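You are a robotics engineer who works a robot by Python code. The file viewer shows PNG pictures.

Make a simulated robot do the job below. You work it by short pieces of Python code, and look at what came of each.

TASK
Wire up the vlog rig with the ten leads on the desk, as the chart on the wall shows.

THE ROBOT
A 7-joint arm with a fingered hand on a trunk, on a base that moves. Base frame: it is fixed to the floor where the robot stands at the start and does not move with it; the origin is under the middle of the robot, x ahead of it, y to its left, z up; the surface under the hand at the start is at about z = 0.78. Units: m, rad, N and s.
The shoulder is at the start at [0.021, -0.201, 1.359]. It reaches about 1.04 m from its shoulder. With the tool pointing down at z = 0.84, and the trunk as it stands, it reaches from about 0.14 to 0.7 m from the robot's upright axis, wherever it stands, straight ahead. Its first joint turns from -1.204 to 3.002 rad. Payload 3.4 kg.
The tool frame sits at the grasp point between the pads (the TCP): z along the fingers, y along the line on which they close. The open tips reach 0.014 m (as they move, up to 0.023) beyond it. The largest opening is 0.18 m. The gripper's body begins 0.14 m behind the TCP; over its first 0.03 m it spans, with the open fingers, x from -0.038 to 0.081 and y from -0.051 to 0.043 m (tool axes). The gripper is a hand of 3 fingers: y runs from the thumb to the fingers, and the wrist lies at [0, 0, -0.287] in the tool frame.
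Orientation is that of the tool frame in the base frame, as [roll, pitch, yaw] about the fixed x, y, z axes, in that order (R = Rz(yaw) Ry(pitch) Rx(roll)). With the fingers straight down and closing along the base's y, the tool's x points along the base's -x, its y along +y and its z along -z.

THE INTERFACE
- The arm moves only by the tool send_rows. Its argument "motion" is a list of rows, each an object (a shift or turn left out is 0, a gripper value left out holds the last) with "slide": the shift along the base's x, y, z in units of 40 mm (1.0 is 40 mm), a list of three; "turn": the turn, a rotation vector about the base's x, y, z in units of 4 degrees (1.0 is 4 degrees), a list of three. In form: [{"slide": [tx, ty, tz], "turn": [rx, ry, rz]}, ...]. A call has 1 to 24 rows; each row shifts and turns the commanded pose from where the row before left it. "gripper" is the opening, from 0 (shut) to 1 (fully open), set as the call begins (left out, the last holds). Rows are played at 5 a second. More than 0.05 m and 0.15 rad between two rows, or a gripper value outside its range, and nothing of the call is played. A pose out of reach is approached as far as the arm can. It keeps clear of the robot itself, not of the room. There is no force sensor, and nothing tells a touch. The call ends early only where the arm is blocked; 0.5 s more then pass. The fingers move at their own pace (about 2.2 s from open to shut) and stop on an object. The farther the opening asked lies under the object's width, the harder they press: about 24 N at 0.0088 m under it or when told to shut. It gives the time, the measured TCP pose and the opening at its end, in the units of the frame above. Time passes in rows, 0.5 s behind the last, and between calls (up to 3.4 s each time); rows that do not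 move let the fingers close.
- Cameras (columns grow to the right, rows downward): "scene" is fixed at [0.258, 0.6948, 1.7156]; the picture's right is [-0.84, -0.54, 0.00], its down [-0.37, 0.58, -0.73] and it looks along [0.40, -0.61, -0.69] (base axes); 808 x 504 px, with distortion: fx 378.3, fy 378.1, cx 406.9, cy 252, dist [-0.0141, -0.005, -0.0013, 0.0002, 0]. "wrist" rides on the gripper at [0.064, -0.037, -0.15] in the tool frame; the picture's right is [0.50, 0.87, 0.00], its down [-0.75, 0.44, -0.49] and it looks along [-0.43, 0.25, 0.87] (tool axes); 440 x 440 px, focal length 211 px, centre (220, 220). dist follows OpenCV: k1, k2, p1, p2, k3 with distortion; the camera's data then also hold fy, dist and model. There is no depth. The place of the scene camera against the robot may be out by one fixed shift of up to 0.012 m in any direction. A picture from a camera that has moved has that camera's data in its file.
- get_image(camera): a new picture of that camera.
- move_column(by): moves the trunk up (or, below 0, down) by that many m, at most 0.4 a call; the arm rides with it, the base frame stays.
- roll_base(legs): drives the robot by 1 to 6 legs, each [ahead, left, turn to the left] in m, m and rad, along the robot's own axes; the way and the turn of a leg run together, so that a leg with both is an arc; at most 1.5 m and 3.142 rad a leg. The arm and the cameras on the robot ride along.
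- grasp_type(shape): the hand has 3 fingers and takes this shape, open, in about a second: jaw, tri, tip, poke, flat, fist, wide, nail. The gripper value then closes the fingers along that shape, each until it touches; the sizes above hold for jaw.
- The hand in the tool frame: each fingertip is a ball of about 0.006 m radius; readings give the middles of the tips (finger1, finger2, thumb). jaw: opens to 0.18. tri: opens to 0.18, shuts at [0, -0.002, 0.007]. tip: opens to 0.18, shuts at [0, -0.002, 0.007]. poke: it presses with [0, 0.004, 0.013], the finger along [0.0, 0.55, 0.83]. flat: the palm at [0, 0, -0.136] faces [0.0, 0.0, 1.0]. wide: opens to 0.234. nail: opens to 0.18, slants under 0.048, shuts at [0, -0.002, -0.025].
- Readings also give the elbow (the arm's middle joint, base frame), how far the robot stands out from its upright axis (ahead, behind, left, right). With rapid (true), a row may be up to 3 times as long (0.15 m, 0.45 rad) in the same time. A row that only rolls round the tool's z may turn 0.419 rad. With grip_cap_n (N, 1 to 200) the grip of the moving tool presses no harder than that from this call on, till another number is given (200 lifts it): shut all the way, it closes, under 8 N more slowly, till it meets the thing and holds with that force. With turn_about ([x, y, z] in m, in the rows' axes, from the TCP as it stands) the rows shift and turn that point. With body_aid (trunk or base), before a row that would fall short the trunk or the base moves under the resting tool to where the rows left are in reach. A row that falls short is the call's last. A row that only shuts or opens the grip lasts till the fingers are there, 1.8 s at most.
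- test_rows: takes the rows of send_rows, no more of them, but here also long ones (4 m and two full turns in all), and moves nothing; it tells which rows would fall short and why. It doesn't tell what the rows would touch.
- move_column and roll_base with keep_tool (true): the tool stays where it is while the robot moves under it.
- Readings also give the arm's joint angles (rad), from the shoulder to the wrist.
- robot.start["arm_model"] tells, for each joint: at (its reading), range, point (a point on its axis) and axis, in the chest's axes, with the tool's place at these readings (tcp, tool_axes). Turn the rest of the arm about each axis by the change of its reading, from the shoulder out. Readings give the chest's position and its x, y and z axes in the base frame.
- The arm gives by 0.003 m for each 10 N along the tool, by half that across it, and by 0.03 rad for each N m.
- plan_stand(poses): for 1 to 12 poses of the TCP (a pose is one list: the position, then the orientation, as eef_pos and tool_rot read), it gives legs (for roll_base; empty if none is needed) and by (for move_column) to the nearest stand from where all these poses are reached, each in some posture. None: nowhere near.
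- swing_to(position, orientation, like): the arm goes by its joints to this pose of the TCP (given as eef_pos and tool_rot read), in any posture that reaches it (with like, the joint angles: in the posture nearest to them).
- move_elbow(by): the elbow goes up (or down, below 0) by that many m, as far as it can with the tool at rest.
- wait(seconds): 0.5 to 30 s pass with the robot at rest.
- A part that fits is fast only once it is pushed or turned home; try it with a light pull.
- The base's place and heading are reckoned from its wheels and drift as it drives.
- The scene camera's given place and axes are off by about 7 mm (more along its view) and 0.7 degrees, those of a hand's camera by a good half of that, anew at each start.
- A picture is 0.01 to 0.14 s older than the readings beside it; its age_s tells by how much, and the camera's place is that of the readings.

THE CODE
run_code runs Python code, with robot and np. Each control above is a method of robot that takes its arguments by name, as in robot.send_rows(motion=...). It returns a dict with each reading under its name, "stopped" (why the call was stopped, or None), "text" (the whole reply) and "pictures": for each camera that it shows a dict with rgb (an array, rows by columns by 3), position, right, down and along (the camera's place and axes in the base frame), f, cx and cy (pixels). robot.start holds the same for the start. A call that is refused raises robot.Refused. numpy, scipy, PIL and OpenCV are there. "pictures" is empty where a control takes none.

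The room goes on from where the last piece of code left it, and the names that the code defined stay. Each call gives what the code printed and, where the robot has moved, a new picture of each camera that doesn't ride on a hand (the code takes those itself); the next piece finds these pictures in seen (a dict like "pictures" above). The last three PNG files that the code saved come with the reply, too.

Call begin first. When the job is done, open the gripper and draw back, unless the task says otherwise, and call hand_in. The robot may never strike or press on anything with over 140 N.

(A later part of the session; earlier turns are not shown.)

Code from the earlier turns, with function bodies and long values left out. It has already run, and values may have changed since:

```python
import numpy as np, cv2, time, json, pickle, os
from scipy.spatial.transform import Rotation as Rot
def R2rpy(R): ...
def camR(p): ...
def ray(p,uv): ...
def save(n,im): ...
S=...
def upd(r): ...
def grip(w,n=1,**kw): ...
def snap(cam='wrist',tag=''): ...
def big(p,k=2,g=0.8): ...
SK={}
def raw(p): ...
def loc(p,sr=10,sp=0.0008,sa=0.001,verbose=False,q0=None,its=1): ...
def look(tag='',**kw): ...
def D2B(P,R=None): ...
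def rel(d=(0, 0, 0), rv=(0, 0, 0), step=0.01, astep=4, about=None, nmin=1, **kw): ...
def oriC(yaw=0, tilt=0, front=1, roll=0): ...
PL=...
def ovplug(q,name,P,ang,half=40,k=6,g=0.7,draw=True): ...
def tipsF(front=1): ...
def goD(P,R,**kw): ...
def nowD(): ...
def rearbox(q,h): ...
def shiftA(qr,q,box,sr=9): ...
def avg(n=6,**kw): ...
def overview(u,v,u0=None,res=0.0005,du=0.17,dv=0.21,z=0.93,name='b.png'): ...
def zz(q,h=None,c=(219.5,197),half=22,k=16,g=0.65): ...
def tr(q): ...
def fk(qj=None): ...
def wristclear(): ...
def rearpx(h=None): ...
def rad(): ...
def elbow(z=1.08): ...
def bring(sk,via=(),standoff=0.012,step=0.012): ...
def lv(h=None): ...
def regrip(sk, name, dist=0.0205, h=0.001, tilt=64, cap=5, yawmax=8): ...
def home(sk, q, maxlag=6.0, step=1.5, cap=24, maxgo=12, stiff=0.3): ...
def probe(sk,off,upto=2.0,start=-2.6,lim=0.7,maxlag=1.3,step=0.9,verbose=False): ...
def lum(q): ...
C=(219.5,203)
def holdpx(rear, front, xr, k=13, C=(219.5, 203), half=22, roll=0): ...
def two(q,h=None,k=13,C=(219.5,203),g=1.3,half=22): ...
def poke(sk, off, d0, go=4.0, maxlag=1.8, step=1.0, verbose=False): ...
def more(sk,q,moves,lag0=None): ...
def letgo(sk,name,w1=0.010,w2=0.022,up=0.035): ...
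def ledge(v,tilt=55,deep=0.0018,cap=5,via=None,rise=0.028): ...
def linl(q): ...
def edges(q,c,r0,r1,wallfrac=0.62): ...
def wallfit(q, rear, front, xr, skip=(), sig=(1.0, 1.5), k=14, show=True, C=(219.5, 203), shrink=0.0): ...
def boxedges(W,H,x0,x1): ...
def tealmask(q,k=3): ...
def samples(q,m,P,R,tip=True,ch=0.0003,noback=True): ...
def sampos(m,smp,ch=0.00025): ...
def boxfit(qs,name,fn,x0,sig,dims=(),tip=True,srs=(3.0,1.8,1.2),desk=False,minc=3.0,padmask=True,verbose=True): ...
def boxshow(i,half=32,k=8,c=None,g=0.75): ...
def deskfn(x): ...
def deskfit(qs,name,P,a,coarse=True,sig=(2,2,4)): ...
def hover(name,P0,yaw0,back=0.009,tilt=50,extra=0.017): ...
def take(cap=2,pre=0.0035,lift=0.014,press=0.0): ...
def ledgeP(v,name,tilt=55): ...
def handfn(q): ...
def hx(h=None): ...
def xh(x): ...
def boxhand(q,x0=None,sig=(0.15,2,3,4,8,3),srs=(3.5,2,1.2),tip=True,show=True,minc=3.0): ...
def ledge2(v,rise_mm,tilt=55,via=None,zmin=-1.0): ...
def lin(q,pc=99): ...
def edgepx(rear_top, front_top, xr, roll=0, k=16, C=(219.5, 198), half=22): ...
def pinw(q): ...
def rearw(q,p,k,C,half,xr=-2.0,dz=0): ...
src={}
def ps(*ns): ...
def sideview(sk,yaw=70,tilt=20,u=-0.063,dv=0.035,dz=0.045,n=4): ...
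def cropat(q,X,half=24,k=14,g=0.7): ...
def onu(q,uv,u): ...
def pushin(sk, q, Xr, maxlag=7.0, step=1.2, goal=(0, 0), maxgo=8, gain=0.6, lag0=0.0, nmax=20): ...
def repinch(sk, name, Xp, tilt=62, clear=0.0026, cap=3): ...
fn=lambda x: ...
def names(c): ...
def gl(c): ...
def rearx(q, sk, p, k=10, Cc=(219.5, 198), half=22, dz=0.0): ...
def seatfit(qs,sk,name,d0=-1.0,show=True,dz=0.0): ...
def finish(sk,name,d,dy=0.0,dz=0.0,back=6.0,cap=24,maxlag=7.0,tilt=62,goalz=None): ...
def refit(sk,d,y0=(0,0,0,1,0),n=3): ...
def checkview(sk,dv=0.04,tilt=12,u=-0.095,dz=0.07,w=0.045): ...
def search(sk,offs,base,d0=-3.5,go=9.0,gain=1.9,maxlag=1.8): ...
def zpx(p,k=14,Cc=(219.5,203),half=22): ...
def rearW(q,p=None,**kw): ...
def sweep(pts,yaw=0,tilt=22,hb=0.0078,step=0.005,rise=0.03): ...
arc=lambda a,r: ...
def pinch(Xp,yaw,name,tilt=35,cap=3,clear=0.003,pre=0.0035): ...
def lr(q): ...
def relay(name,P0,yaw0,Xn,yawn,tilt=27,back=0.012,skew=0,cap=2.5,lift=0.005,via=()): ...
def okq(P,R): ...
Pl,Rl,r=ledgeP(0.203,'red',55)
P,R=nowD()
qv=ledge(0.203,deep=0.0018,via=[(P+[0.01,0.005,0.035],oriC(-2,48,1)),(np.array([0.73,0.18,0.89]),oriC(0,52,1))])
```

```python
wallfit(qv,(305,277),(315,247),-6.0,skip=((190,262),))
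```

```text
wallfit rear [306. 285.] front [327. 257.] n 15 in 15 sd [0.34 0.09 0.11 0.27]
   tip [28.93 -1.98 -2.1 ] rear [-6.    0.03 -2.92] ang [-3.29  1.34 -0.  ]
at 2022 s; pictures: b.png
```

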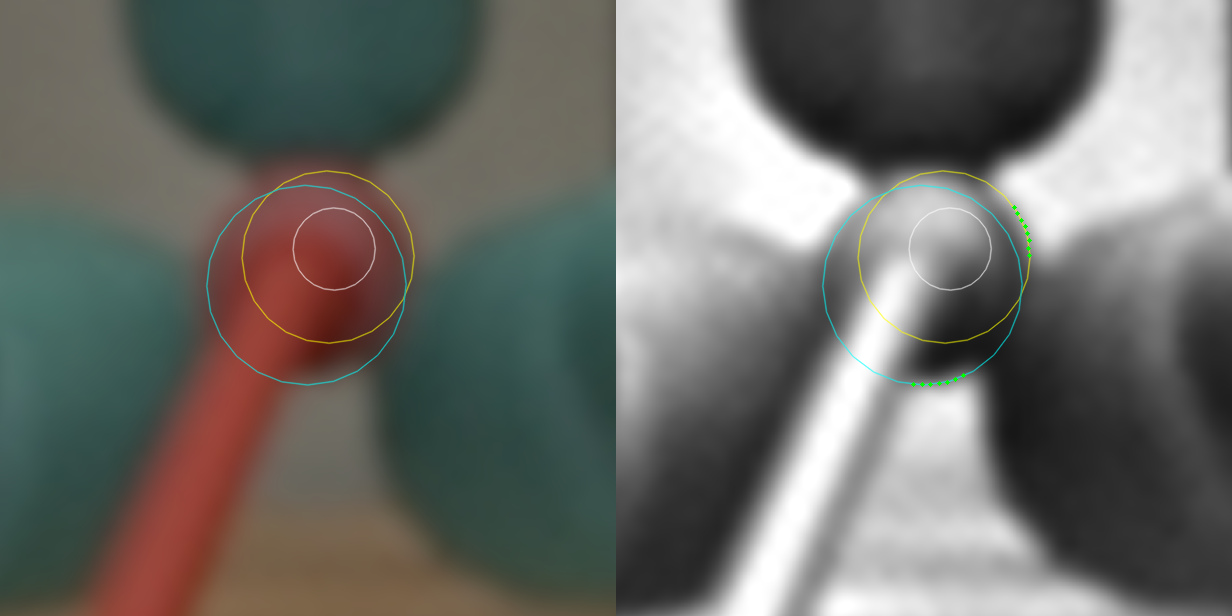

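```python
holdpx((307,281),(315,252),-6.0,k=14)
sk='dock.DC';P,R=nowD();elbow()
qv=bring(sk,via=[(np.array([0.79,P[1],P[2]]),R),(np.array([0.782,0.135,0.85]),R)],standoff=0.008);print(wristclear(),shiftA(S.qw,qv,rearbox(S.qw,S.h),5))
save('a.png',np.hstack([zz(S.qw,S.h,c=C,k=14),zz(qv,S.h,c=C,k=14)]));save('b.png',np.ascontiguousarray(big(qv,2)[::-1,::-1]))
```

```text
tip [28.98 -0.89 -1.76] rear [-6.   -0.04 -2.71] ang [-1.4   1.56  0.  ]
  at [array([-7.48,  0.25,  1.6 ]), array([0.07, 0.4 , 0.12])] [[-4.8, -9.6, 6.9], [11.7, -0.8, 6.5], [-4.2, 8.9, 6.6]] 0.0106
(69, 0.8) [1.3289 0.1505 0.8718]
at 2027 s; pictures: scene, a.png, b.png
```

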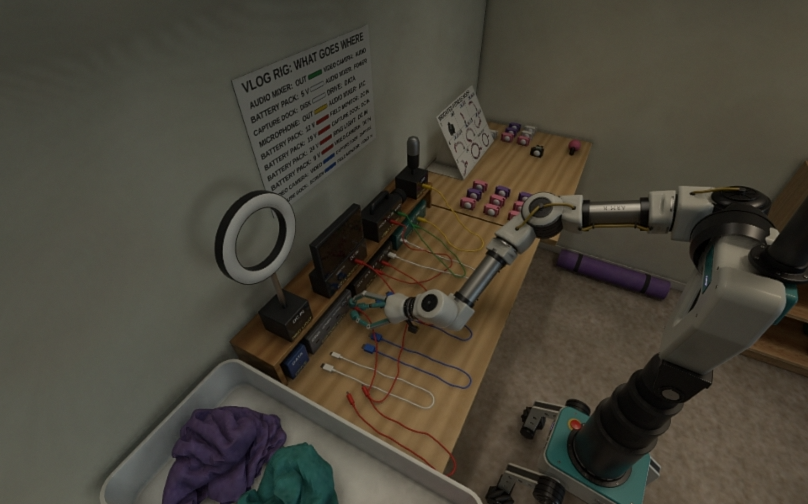

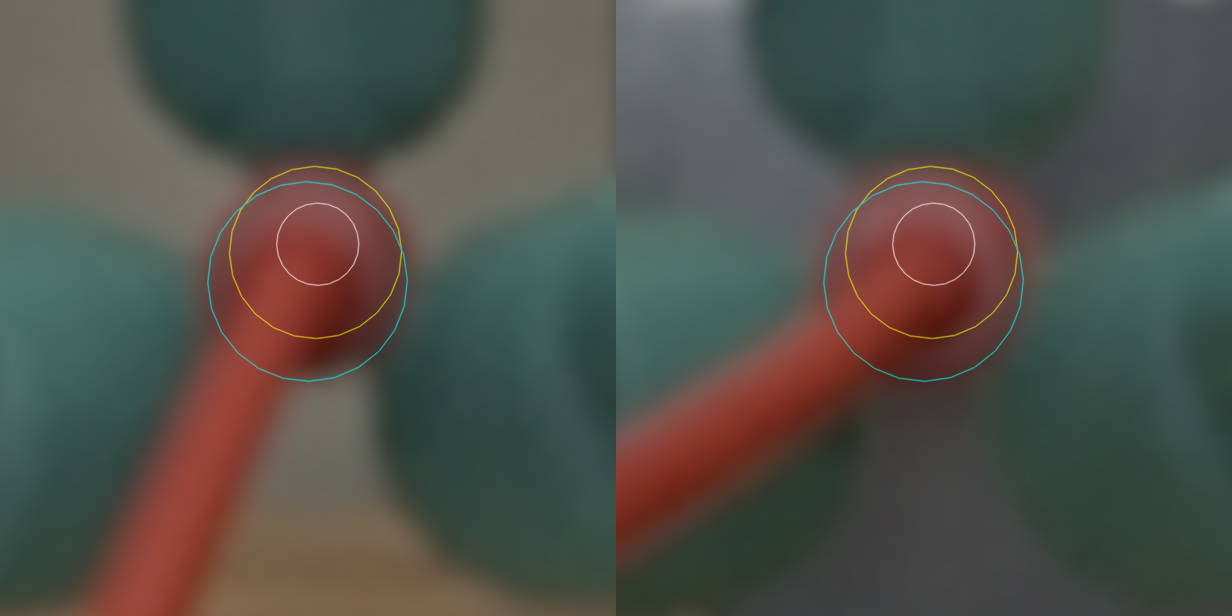

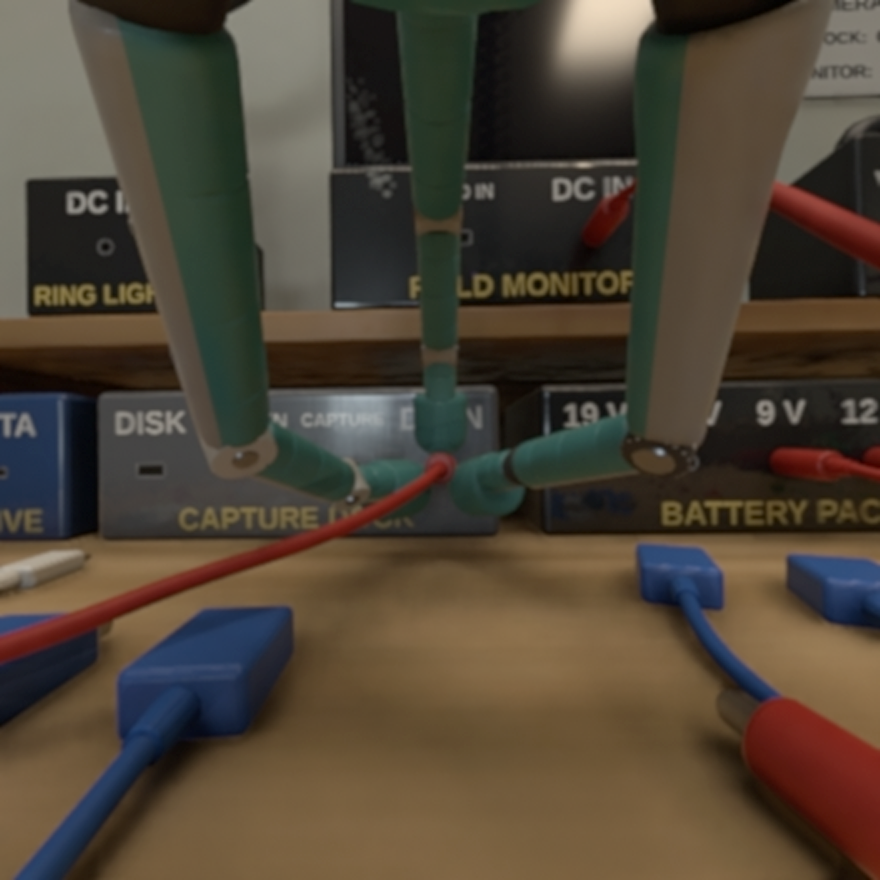

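```python
holdpx((310,279),(330,251),-6.0,k=14)
S.lag=0;q,d=poke(sk,(0.2,0.0),-3.0,go=8.0,maxlag=1.7)
save('a.png',np.hstack([zz(S.pq[0],S.h,c=C,k=14),zz(q,S.h,c=C,k=14)]));print(tipsF())
```

```text
tip [28.94 -2.13 -1.73] rear [-6.   -0.21 -2.61] ang [-3.15  1.43 -0.  ]
 poke (0.2, 0.0) -> [-0.53  0.45  0.61] lag 2.08 -1.8/0.3(-1.1,-0.4) -1.4/1.0(-0.9,-0.1) -1.1/1.7(-1.0,-0.2) -0.5/2.1(-1.1,-0.2)
[[-4.8, -9.6, 6.9], [11.0, 0.1, 5.1], [-4.2, 8.9, 6.6]]
at 2031 s; pictures: scene, a.png
```

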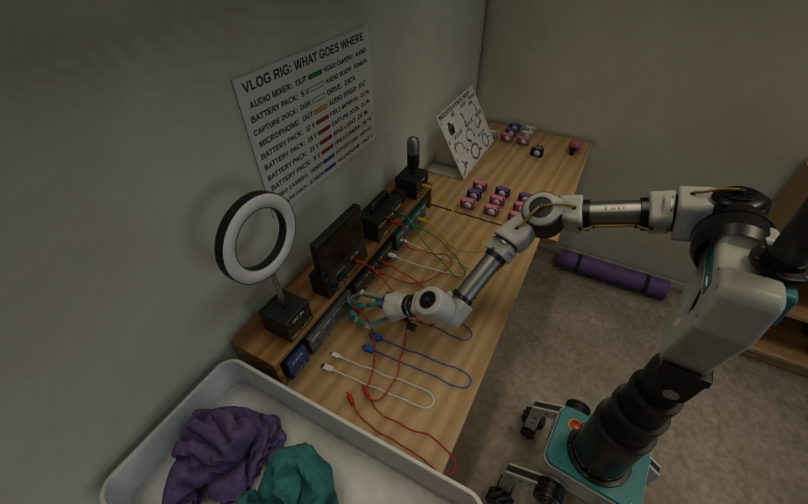

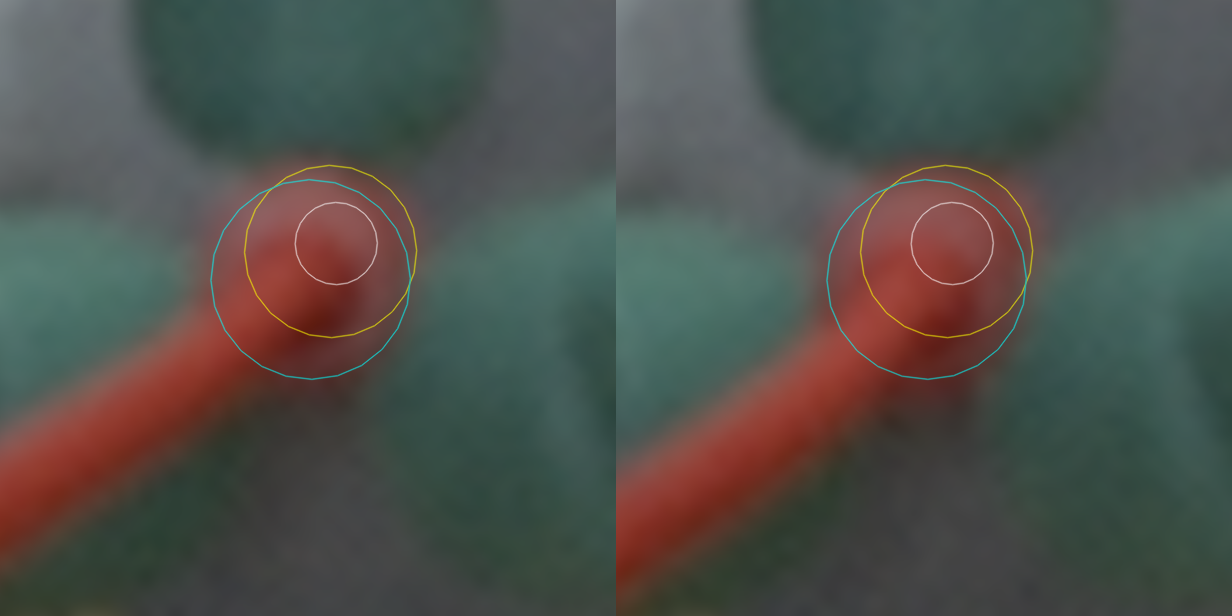

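```python
q,d=search(sk,[(-1.3,-0.2),(0,-1.6),(0,1.6),(1.7,0)],-0.9,d0=-4.0,go=9,gain=1.7,maxlag=1.7)
save('a.png',np.hstack([zz(S.pq[0],S.h,c=C,k=14),zz(q,S.h,c=C,k=14)]));print(tipsF())
```

```text
poke (-1.3, -0.2) -> [-1.78 -1.36 -0.03] lag 1.73 -4.0/1.0(-0.1,0.0) -3.0/0.9(-0.5,0.7) -2.0/1.0(0.0,0.2) -1.8/1.7(-0.3,0.1)
 poke (0, -1.6) -> [-1.34  0.01 -1.63] lag 2.18 -2.9/-0.3(-0.1,0.1) -2.5/0.3(-0.1,0.2) -2.0/0.8(-0.1,0.2) -1.3/1.1(-0.3,0.1) -1.3/2.2(-0.1,0.1)
 poke (0, 1.6) -> [1.87 0.62 1.43] lag 1.72 -2.8/0.4(0.1,-0.0) -1.6/0.1(-0.0,-0.3) -1.6/1.1(0.2,-0.5) -0.1/0.7(-0.2,-0.8) 0.9/0.7(-0.0,-0.9) 1.0/1.6(-0.1,-0.9) 1.9/1.7(-0.1,-1.1)
[((-1.3, -0.2), np.float64(-2.0)), ((0, -1.6), np.float64(-1.69)), ((0, 1.6), np.float64(1.65))]
[[-4.2, -9.8, 7.6], [11.4, 0.3, 6.1], [-4.2, 8.9, 6.6]]
at 2044 s; pictures: scene, a.png
```

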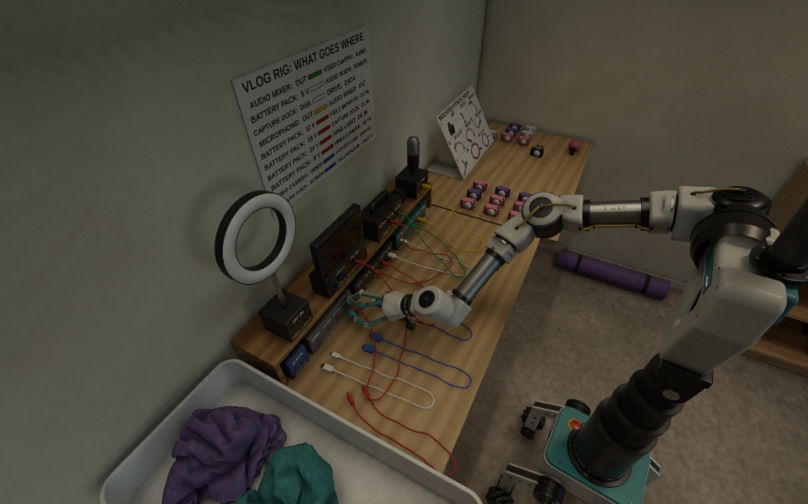

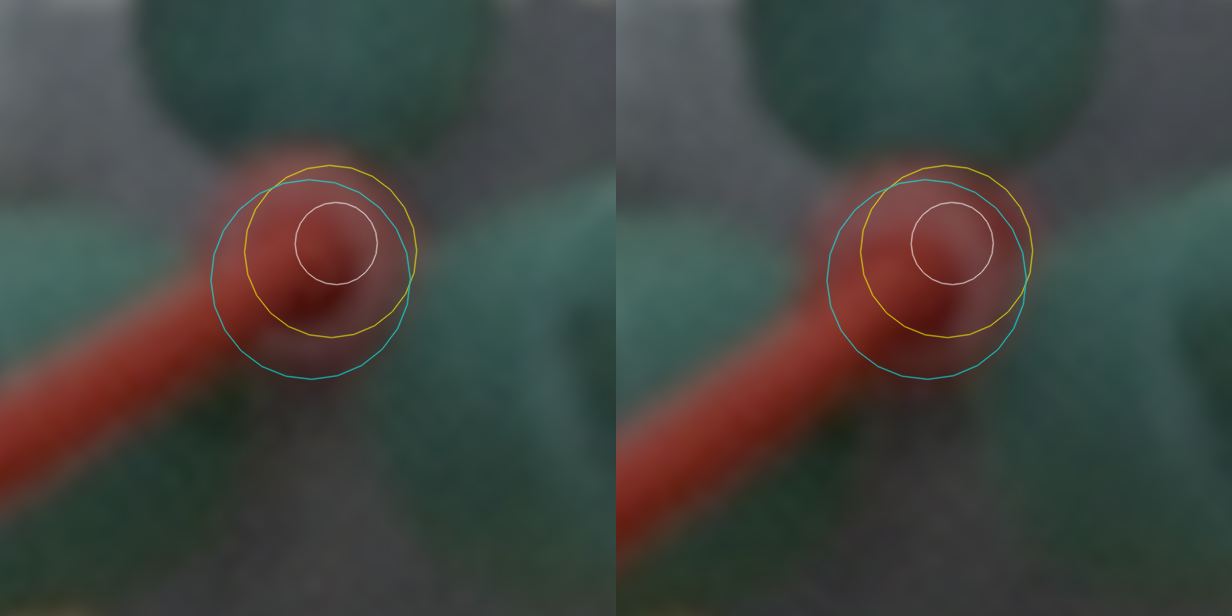

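```python
code='''
def squeeze_push(sk,q,p,cap=16,goal=(0.2,0.2),maxgo=11,maxlag=6.0,pre=True):
    lag0=S.lag;m=PL[S.name];uv=zpx(p);hw=int(round(m['W']*500/0.78));box=(int(uv[0])-hw-1,int(uv[1])-3,int(uv[0])+hw+2,int(uv[1])+hw+3)
    grip(0,n=3,grip_cap_n=cap);q2=avg(3);s=shiftA(q,q2,box,5);print(' ',tipsF(),S.r['width'],s.round(2))
    Xr=onu(q2,uv+(s[:2] if np.isfinite(s[0]) else 0),rearW(q2)[0]);print('  rear',((Xr-SK[sk])*1000).round(2))
    q=pushin(sk,q2,Xr,maxlag=maxlag,goal=goal,lag0=lag0-0.3,maxgo=maxgo)
    print(tipsF());tr(q);save('a.png',np.hstack([zz(q2,S.h,c=C,k=14),zz(q,S.h,c=C,k=14)]));return q
'''
open('lib15.py','a').write(code);exec(code)
q=squeeze_push(sk,q,(302,272))
```

```text
[[-4.1, -9.4, 6.4], [10.6, -0.4, 5.7], [-3.8, 6.1, 6.5]] 0.0102 [1.1  2.   0.93]
  rear [-32.1    1.62   4.48]
   rear [-32.06   1.48   4.59] lag 2.58 adv 0.03 [-0.18  0.19  1.  ] 0.0103 18
   rear [-31.8    1.26   4.28] lag 3.52 adv 0.27 [-0.04 -0.02  1.  ] 0.0109 18
   rear [-31.72   1.3    4.23] lag 4.64 adv 0.08 [-0.01 -0.04  1.  ] 0.0109 18
   rear [-30.79   0.42   3.68] lag 4.91 adv 0.93 [-0.25 -0.43  0.98] 0.011 18
   rear [-30.27   0.07   3.07] lag 5.59 adv 0.52 [-0.5  -0.61  0.96] 0.0111 18
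   rear [-27.47  -0.6    2.27] lag 3.99 adv 2.79 [-1.19 -0.63  0.95] 0.0112 18
   SNAP
[[-4.1, -9.4, 6.4], [10.9, -0.7, 4.7], [-3.8, 6.1, 6.5]]
  c [-15.8  -0.1   0.2] [ 3.3 -1.1  0. ] [[-4.1, -9.4, 6.4], [10.9, -0.7, 4.7], [-3.8, 6.1, 6.5]] 0.0112 18
at 2047 s; pictures: scene, a.png
```

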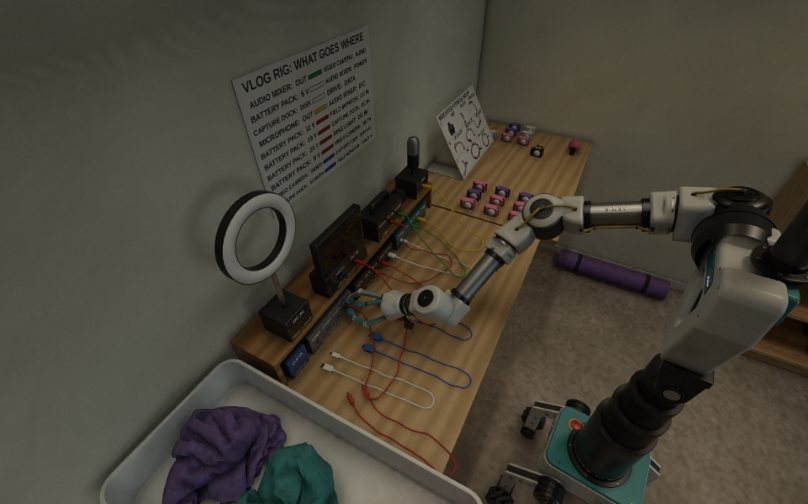

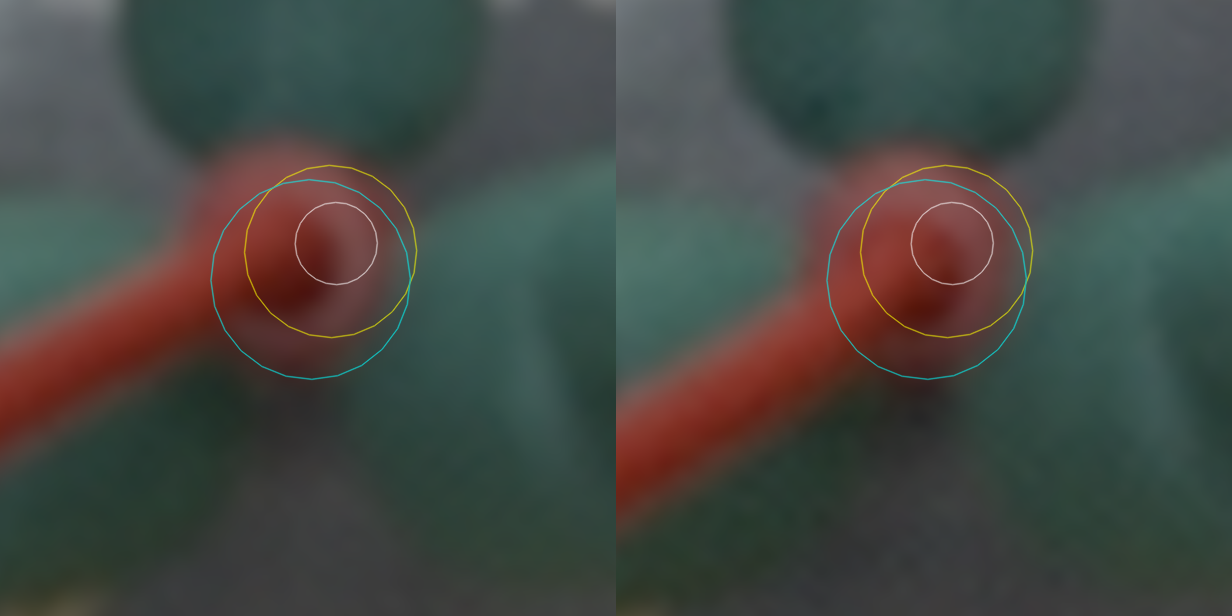

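```python
q=pushin(sk,q,S.Xr,maxlag=5.6,goal=(0.2,0.5),maxgo=5,step=1.0,lag0=S.lag)
letgo(sk,'red',w1=0.007,w2=0.014,up=0.015);rel([-0.03,0.01,0.01],step=0.012)
qa=checkview(sk,0.04,tilt=15)
save('a.png',np.hstack([cv2.resize(np.ascontiguousarray(big(qa,2)[::-1,::-1]),(672,672)),ovplug(qa,'red',SK[sk],np.zeros(3),24,14)[::-1,::-1]]))
```

```text
rear [-26.44  -0.26   2.28] lag 3.96 adv 1.03 [-0.02  0.31  0.99] 0.0115 19
   rear [-26.33  -0.18   2.14] lag 4.85 adv 0.11 [-0.29  0.25  0.99] 0.0115 19
   rear [-26.34  -0.12   2.12] lag 5.86 adv -0.01 [-0.28  0.31  0.99] 0.0116 19
at 2060 s; pictures: scene, a.png
```

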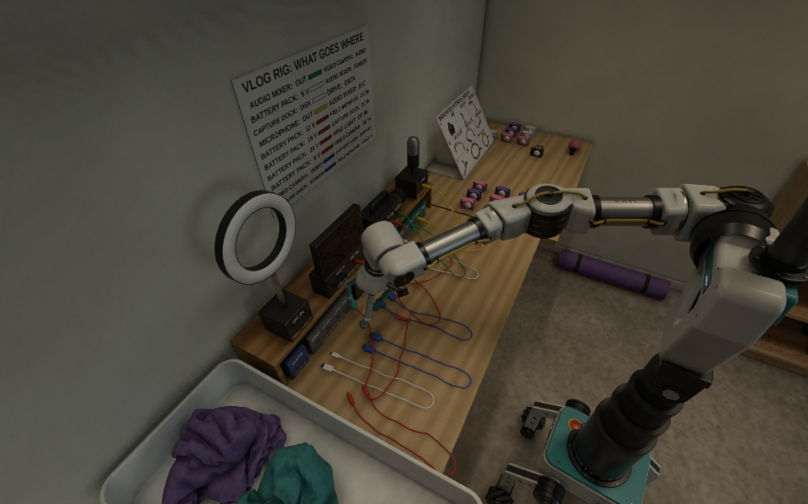

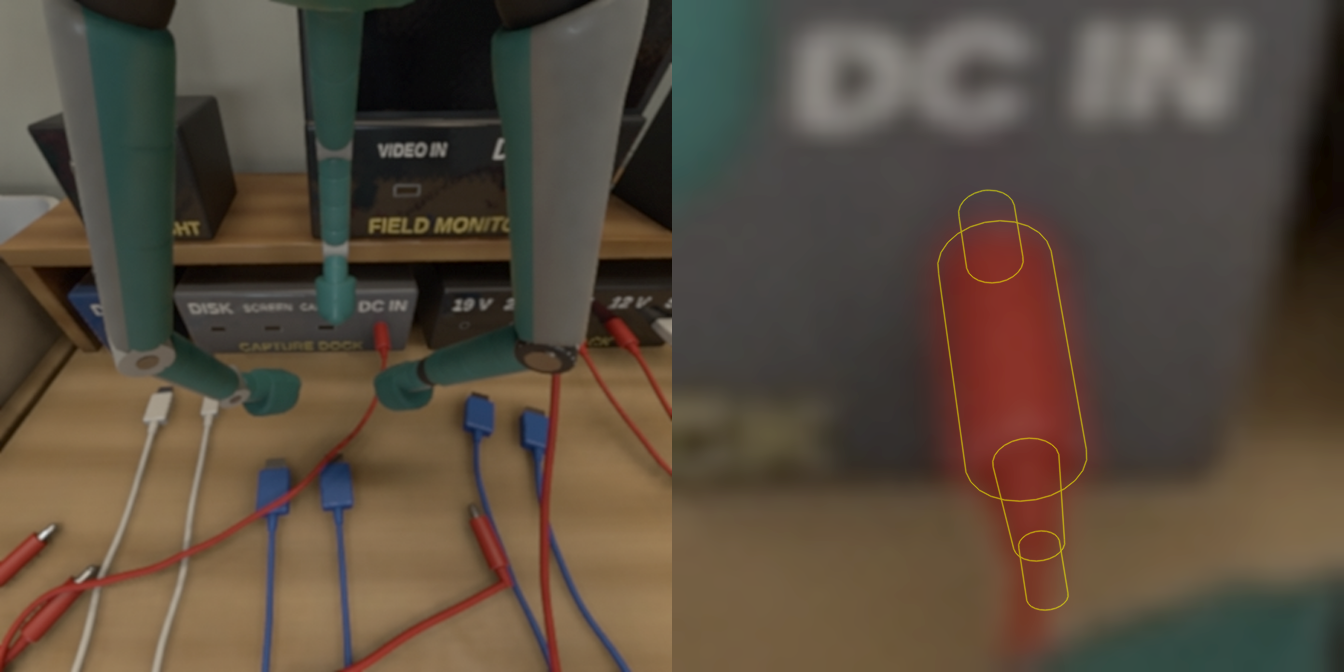

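```python
rel([-0.05,0,0.06],step=0.015);grip(0.18,n=1)
goD(np.array([0.50,0.20,1.02]),oriC(0,5,1));qa=snap()
ok=okq(np.array([0.36,0.28,1.02]),oriC(30,-12,1));print(ok)
if ok: goD(np.array([0.36,0.28,1.02]),oriC(30,-12,1))
qb=snap();save('a.png',np.hstack([cv2.resize(np.ascontiguousarray(big(x,2,0.6)[::-1,::-1]),(760,760)) for x in (qa,qb)]))
poses=[]
for s_,t_ in (('drive.DATA',60),('drive.DATA',45),('ring.DC',60),('cam.VIDEO',55),('bat.24',60)):
    Pb,Rb=D2B(SK[s_]+[0.01,0,0.005],oriC(0,t_,1));poses.append(list(map(float,Pb))+list(map(float,R2rpy(Rb))))
print(robot.plan_stand(poses=poses)['text'])
```

```text
True
legs: [[0.15, 0.225, 0.0]]
by: 0.0
at 2069 s; pictures: scene, a.png
```

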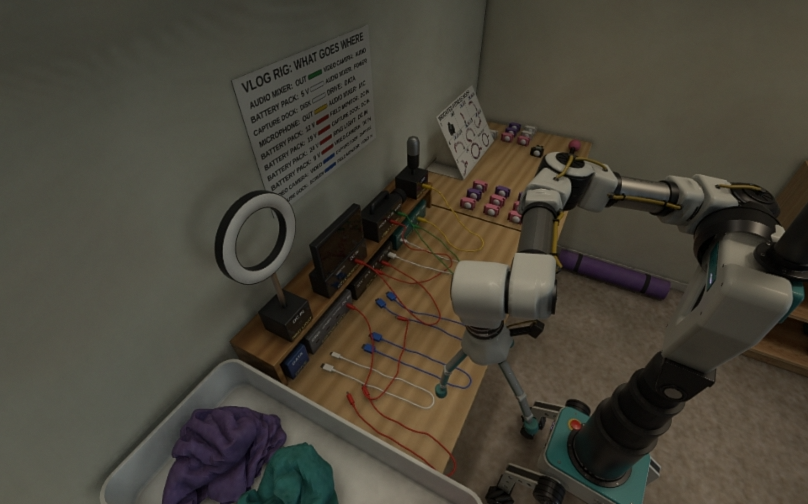

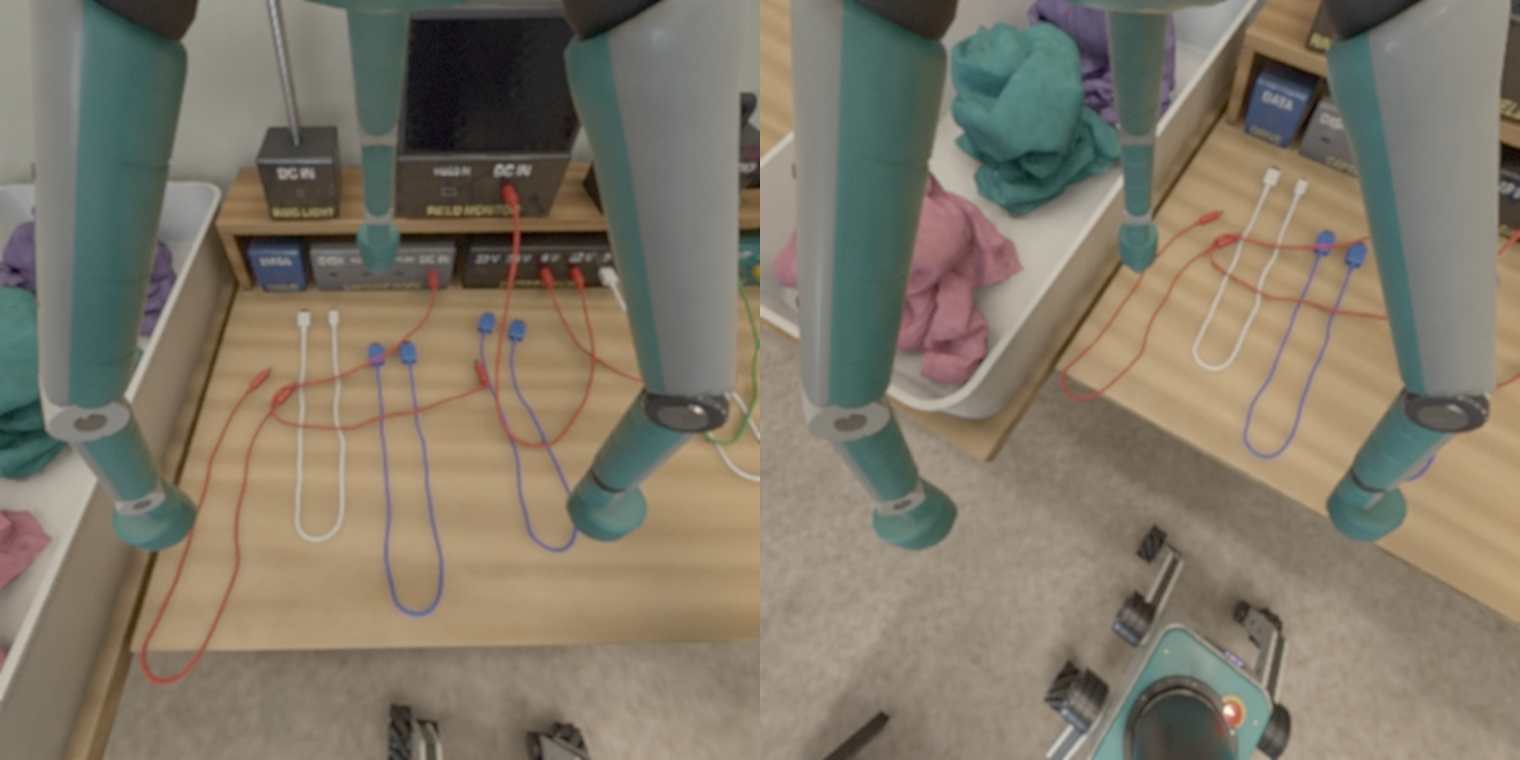

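```python
qb_=raw(qb)
def fl(p,z): 
    uv=np.array([439-(p[0]-760)*440/760,439-p[1]*440/760]);d=ray(qb_,uv);o=qb_['position'];return (o+d*(z-o[2])/d[2]).round(3)
print('leg tip',fl((884,717),0.0),fl((884,717),0.06),'leg',fl((835,757),0.0),fl((835,757),0.15))
print('front-left wheel',fl((1152,540),0.05),'front right',fl((1245,612),0.05),'mid-left',fl((1130,615),0.05),'outer-left',fl((1070,690),0.05))
print('table corner',fl((990,460),0.775),'desk corner',fl((1060,375),0.781),'basket',fl((940,408),0.96))
```

```text
leg tip [-0.546  0.522  0.   ] [-0.503  0.51   0.06 ] leg [-0.676  0.563  0.   ] [-0.553  0.528  0.15 ]
front-left wheel [0.215 0.185 0.05 ] front right [ 0.209 -0.123  0.05 ] mid-left [0.026 0.13  0.05 ] outer-left [-0.199  0.16   0.05 ]
table corner [0.233 0.443 0.775] desk corner [0.353 0.439 0.781] basket [0.268 0.421 0.96 ]
at 2069 s; pictures: none, as the robot has not moved
```

```python
goD(np.array([0.52,-0.10,1.04]),oriC(-10,15,1));grip(0.05,n=1);elbow()
r=upd(robot.roll_base(legs=[[0.07,0.0,0.0],[0.0,0.13,0.0],[0.0,0.0,0.262]]));print(r['text'])
goD(np.array([0.66,0.15,0.97]),oriC(0,45,1))
q=loc(snap(),sr=24,sp=0.01,sa=0.02,verbose=True,its=2);save('a.png',np.ascontiguousarray(big(q,2)[::-1,::-1]))
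```

```text
t: 2078.7
eef_pos: [0.6007, 0.1933, 1.0388]
tool_rot: [2.995, 0.214, 2.773]
width: 0.0489
shape: jaw
fingertips: [[0.027, 0.0166, 0.0085], [-0.0275, 0.0161, 0.0071], [0.0002, -0.0308, 0.0073]]
joint angles: [1.813, 0.646, -1.573, 2.215, 1.508, -1.588, 0.602]
elbow: [0.5164, -0.1743, 1.2919]
trunk travel left (down, up): [-0.338, 0.204]
robot x, y, heading: [0.0734, 0.1237, 0.258]
stands out: [0.582, 0.287, 0.264, 0.492]
chest position: [0.0936, 0.1155, 1.2316]
chest axes: [[0.9662, 0.2537, -0.0458], [-0.2533, 0.9673, 0.0151], [0.0482, -0.0029, 0.9988]]
goto err [ 0.0018 -0.006  -0.0007] [ 0.3214 -0.0126  0.3101]
loc n 32 rms 0.09 dx [ 0.0815 -8.7482 -0.758   2.6707  1.1484  2.2025] sd [0.1723 0.1787 0.2641]
at 2081 s; pictures: scene, a.png
```

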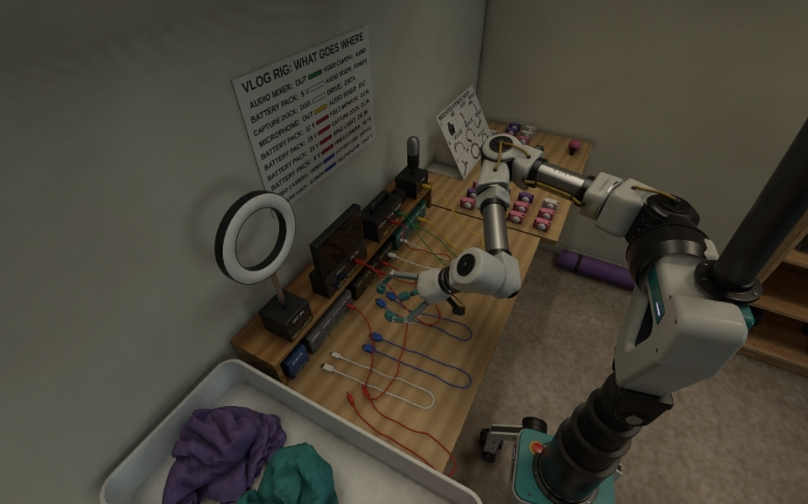

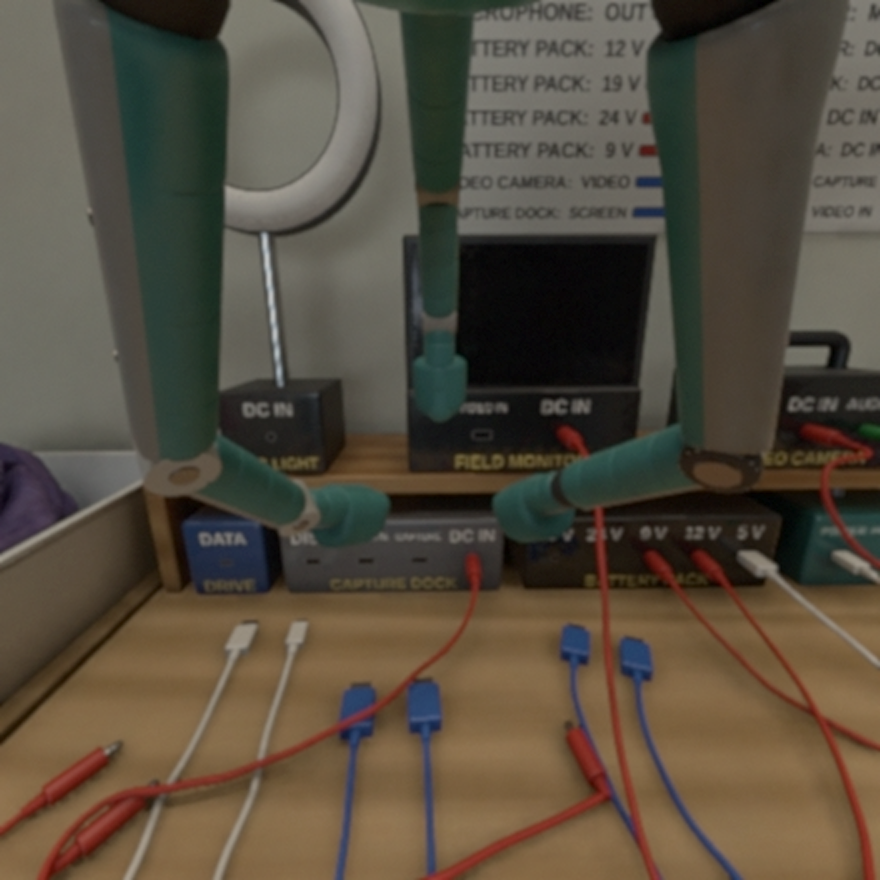

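```python
code='''
def reframe(places):
    A=[];B=[];RR=[]
    for P,R in places:
        goD(np.array(P),R);p=snap();q0=raw(p);q=loc(p,sr=24,sp=0.01,sa=0.02,its=2);print(q['n'],(q['position']-q0['position']).round(4)*1000,q['dx'][3:].round(1))
        for d in ([0,0,0],[0.1,0,0.1],[0,0.1,0.1],[0,0,0.17]):
            A.append(q0['position']+camR(q0)@np.array(d));B.append(q['position']+camR(q)@np.array(d))
    A=np.array(A);B=np.array(B);Rr,_=Rot.align_vectors(B-B.mean(0),A-A.mean(0));Rm=Rr.as_matrix();t=B.mean(0)-Rm@A.mean(0)
    print('rot',Rr.as_rotvec()*1000,'t',t*1000,'res',np.abs(A@Rm.T+t-B).max(0)*1000)
    S.W=(Rm@S.W[0],Rm@S.W[1]+t)
'''
open('lib15.py','a').write(code);exec(code)
reframe([((0.70,0.15,0.93),oriC(0,50,1)),((0.74,0.29,0.90),oriC(0,55,1)),((0.74,0.19,0.88),oriC(0,58,1)),((0.68,0.16,0.99),oriC(0,40,1)),((0.68,-0.05,0.99),oriC(0,45,1))])
q=look(verbose=True);print(S.r['text'])
```

```text
goto err [ 0.0035 -0.0164 -0.0014] [ 1.0727  0.1835 -0.0292]
32 [-0.9 -6.9 -0.3] [2.4 0.2 3.7]
goto err [ 0.0021 -0.0036  0.0011] [-0.1179 -0.1744  0.006 ]
20 [-1.1 -3.7  1.3] [ 2.2 -0.   2.7]
goto err [-0.0047  0.0124 -0.0003] [-0.6412 -0.0231  0.035 ]
29 [-0.4 -2.  -0.3] [ 0.9 -1.6  3.1]
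33 [-0.5 -3.8 -0.5] [-0.8 -0.9  2. ]
32 [-2.  -2.3 -0.5] [-1.   0.4  4.7]
rot [ 3.3554 -1.7182 -0.5504] t [ 0.4687  0.1962 -1.8418] res [1.3255 3.5171 1.0958]
loc n 30 rms 0.13 dx [-0.9506  1.3475  0.0294 -4.048   0.9561  4.9942] sd [0.1405 0.116  0.1336]
t: 2090.6
eef_pos: [0.6803, 0.0158, 0.9892]
tool_rot: [2.673, 0.656, 2.551]
width: 0.0492
shape: jaw
fingertips: [[0.027, 0.0166, 0.0085], [-0.0275, 0.0161, 0.0071], [0.0002, -0.0308, 0.0073]]
joint angles: [0.546, 0.866, -0.609, 2.513, 0.393, -1.785, 0.054]
elbow: [0.3731, -0.2909, 0.9973]
joints allow a turn about the tool's z of: [4.363, -2.967]
trunk travel left (down, up): [-0.324, 0.218]
robot x, y, heading: [0.071, 0.1299, 0.256]
stands out: [0.594, 0.287, 0.267, 0.569]
chest position: [0.0918, 0.1293, 1.2187]
chest axes: [[0.9659, 0.2532, -0.0548], [-0.2533, 0.9674, 0.0045], [0.0542, 0.0095, 0.9985]]
at 2091 s; pictures: scene
```

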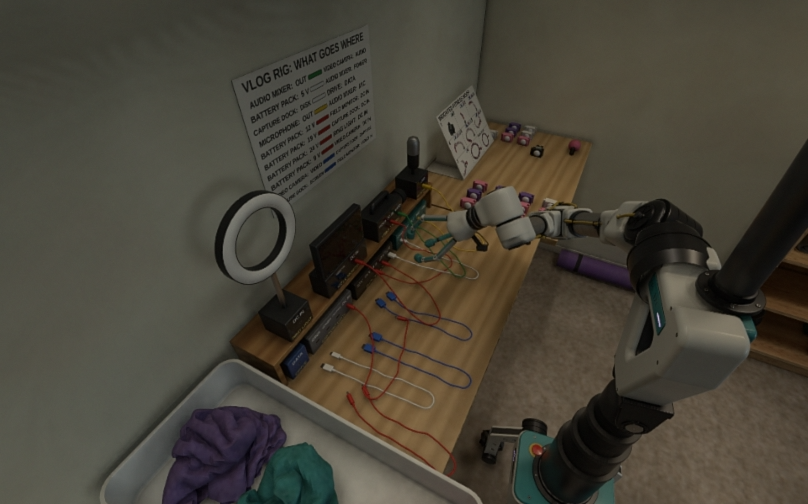

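```python
for k in range(8):
    r=upd(robot.wait(seconds=1.3 if k<5 else 4));print(r['t'],r['eef_pos'],r['robot x, y, heading'],r['chest position'])
```

```text
2091.9 [0.6802, 0.0171, 0.9888] [0.071, 0.1299, 0.256] [0.0918, 0.1292, 1.2187]
2093.2 [0.6802, 0.017, 0.9888] [0.071, 0.1299, 0.256] [0.0918, 0.1293, 1.2187]
2094.5 [0.6802, 0.017, 0.9888] [0.071, 0.1299, 0.256] [0.0918, 0.1293, 1.2187]
2095.8 [0.6802, 0.0171, 0.9888] [0.071, 0.1299, 0.256] [0.0918, 0.1293, 1.2187]
2097.1 [0.6802, 0.017, 0.9888] [0.071, 0.1299, 0.256] [0.0918, 0.1293, 1.2187]
2101.1 [0.6802, 0.017, 0.9888] [0.071, 0.1299, 0.256] [0.0918, 0.1293, 1.2187]
2105.1 [0.6802, 0.017, 0.9888] [0.071, 0.1299, 0.256] [0.0918, 0.1293, 1.2187]
2109.1 [0.6802, 0.017, 0.9888] [0.071, 0.1299, 0.256] [0.0918, 0.1293, 1.2187]
at 2109 s; pictures: scene
```

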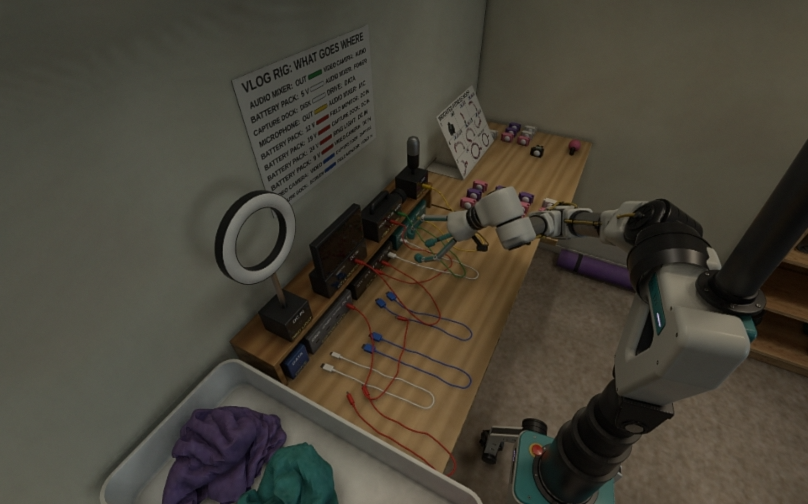

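```python
code2=code.replace("goD(np.array(P),R);p=snap()","goD(np.array(P),R,step=0.02);upd(robot.wait(seconds=1.0));print(S.r['robot x, y, heading'],S.r['chest position']);p=snap()")
exec(code2);open('lib15.py','a').write(code2)
reframe([((0.70,0.15,0.97),oriC(0,45,1)),((0.74,0.29,0.90),oriC(0,55,1)),((0.74,0.19,0.88),oriC(0,58,1)),((0.72,0.15,0.92),oriC(0,45,1))])
q=look(verbose=True)
```

```text
[0.0729, 0.1284, 0.253] [0.0935, 0.1309, 1.2181]
32 [ 1.1  1.1 -0.9] [-5.5 -0.2  3.5]
[0.0729, 0.1284, 0.253] [0.0932, 0.1339, 1.2167]
19 [-0.9  0.2 -0.4] [-2.8  2.2  4.5]
[0.0729, 0.1284, 0.253] [0.093, 0.1315, 1.216]
27 [-1.7  0.2 -1.1] [-3.  -0.7  4.2]
[0.0729, 0.1284, 0.253] [0.0931, 0.1312, 1.216]
31 [ 0.1  0.9 -0.8] [-4.1 -0.2  5.2]
rot [-2.4314  4.9498  5.108 ] t [-3.7869 -4.5422  2.8926] res [1.6105 0.548  0.7086]
loc n 31 rms 0.10 dx [ 0.6006  0.235   0.4638 -1.7345 -1.8154  0.1934] sd [0.087  0.0844 0.1036]
at 2121 s; pictures: scene
```

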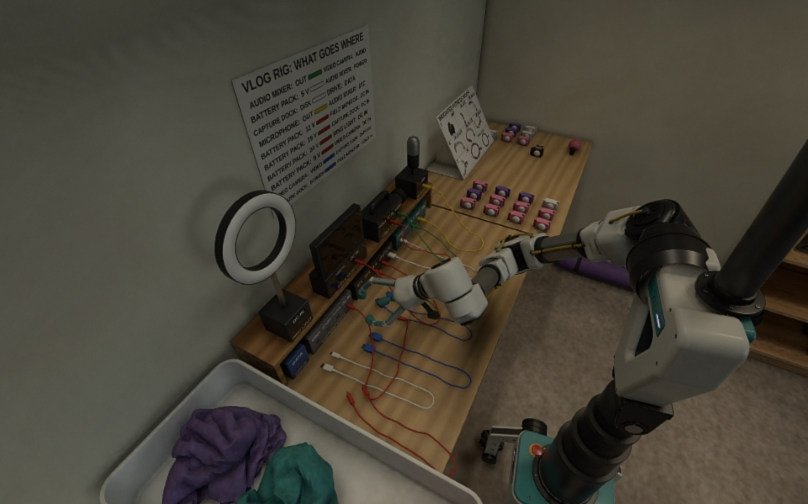

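```python
pm=np.array([0.62,0.25,0.92]);Wn=Rot.from_rotvec([0,0,Rot.from_matrix(S.W[0]).as_rotvec()[2]]).as_matrix();S.W=(Wn,S.W[0]@pm+S.W[1]-Wn@pm);print(S.W)
q=look(verbose=True);elbow(1.12);print(S.r['elbow'],S.r['joint angles'])
rel([-0.05,0.02,0.04]);overview(0.64,0.16,z=0.95)
save('a.png',np.ascontiguousarray(big(S.q,2)[::-1,::-1]));print(S.q['n'],S.q.get('dx'))
```

```text
(array([[ 1.    , -0.0046,  0.    ],
       [ 0.0046,  1.    ,  0.    ],
       [ 0.    ,  0.    ,  1.    ]]), array([-0.0003, -0.0052, -0.0007]))
loc n 32 rms 0.07 dx [ 0.4357  0.242   0.0211 -0.8765 -0.8349  0.1034] sd [0.0724 0.0816 0.0942]
[0.5298, -0.1575, 1.1739] [1.527, 0.6, -1.885, 2.176, 0.518, -1.543, 0.85]
26 [-0.5054 -1.5551  1.3658 -0.5806 -0.6094 -1.1173]
at 2128 s; pictures: scene, b.png, a.png
```

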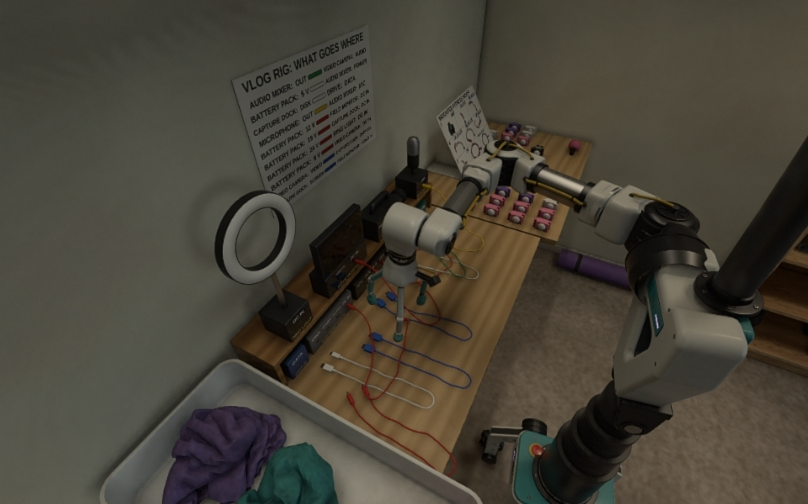

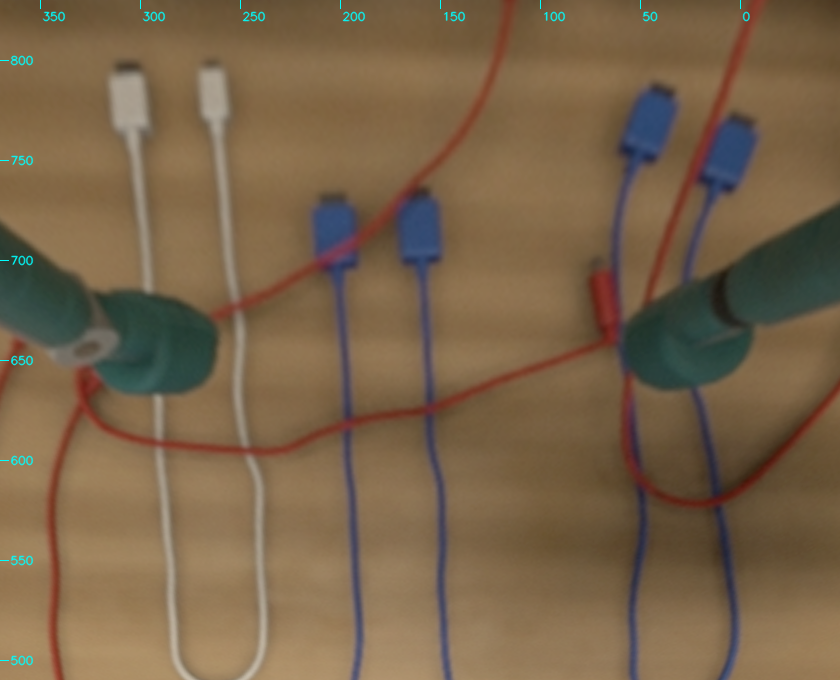

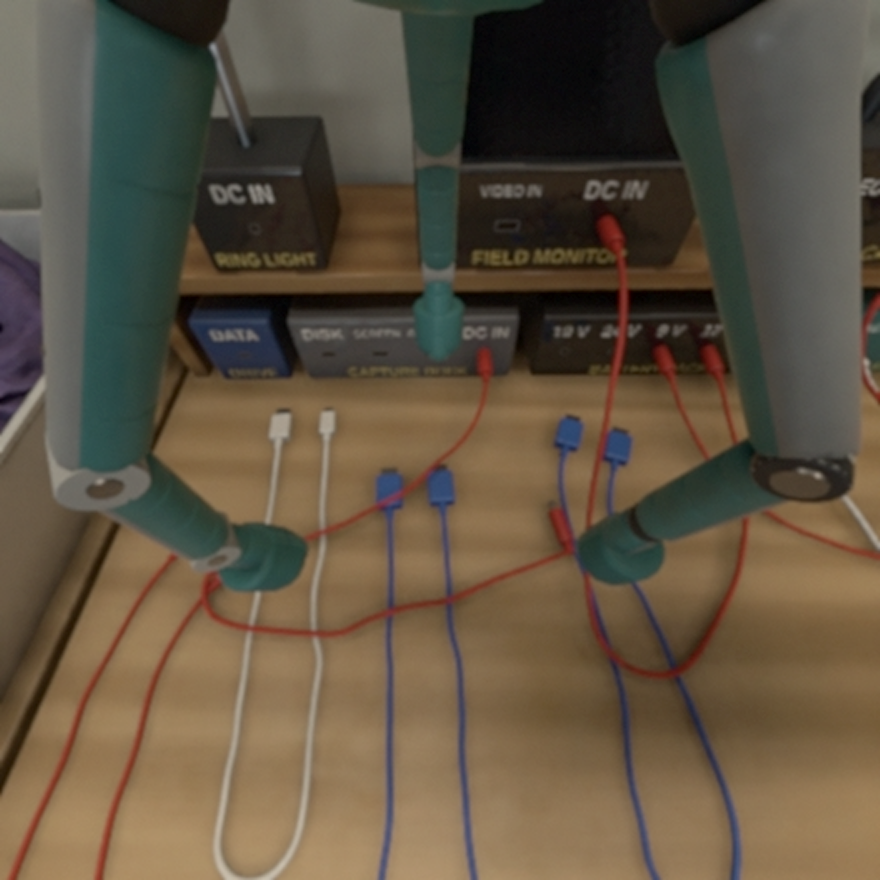

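```python
code=src['take'].replace("press=0.0)","press=0.0,under=0.009,cap2=None)").replace("wg-0.009","wg-under").replace("    if press:","    if cap2: grip(max(wg-under,0),n=2,grip_cap_n=cap2);qc=look();r_('firm',qc)\n    if press:")
open('lib15.py','a').write('\n'+code+'\n');exec(code);_PROTF['take']=take
grip(0.036,n=1,grip_cap_n=5)
goD(np.array([0.66,0.10,0.98]),oriC(0,25,1));goD(np.array([0.68,-0.045,0.96]),oriC(-5,30,1));goD(np.array([0.72,-0.04,0.87]),oriC(-8,35,1));elbow(1.1)
q1,q2=hover('blue',(0.763,0.002),-19,back=0.007,tilt=48,extra=0.013);print(wristclear(),S.r['elbow'],S.r['joint angles'])
```

```text
plug [762.7   2.7 786.8] [-20.3   0.    0. ]
(137, 0.65) [0.4938, -0.2118, 1.1069] [1.293, 0.735, -1.88, 2.047, 0.318, -1.623, 1.023]
at 2138 s; pictures: scene, a.png
```

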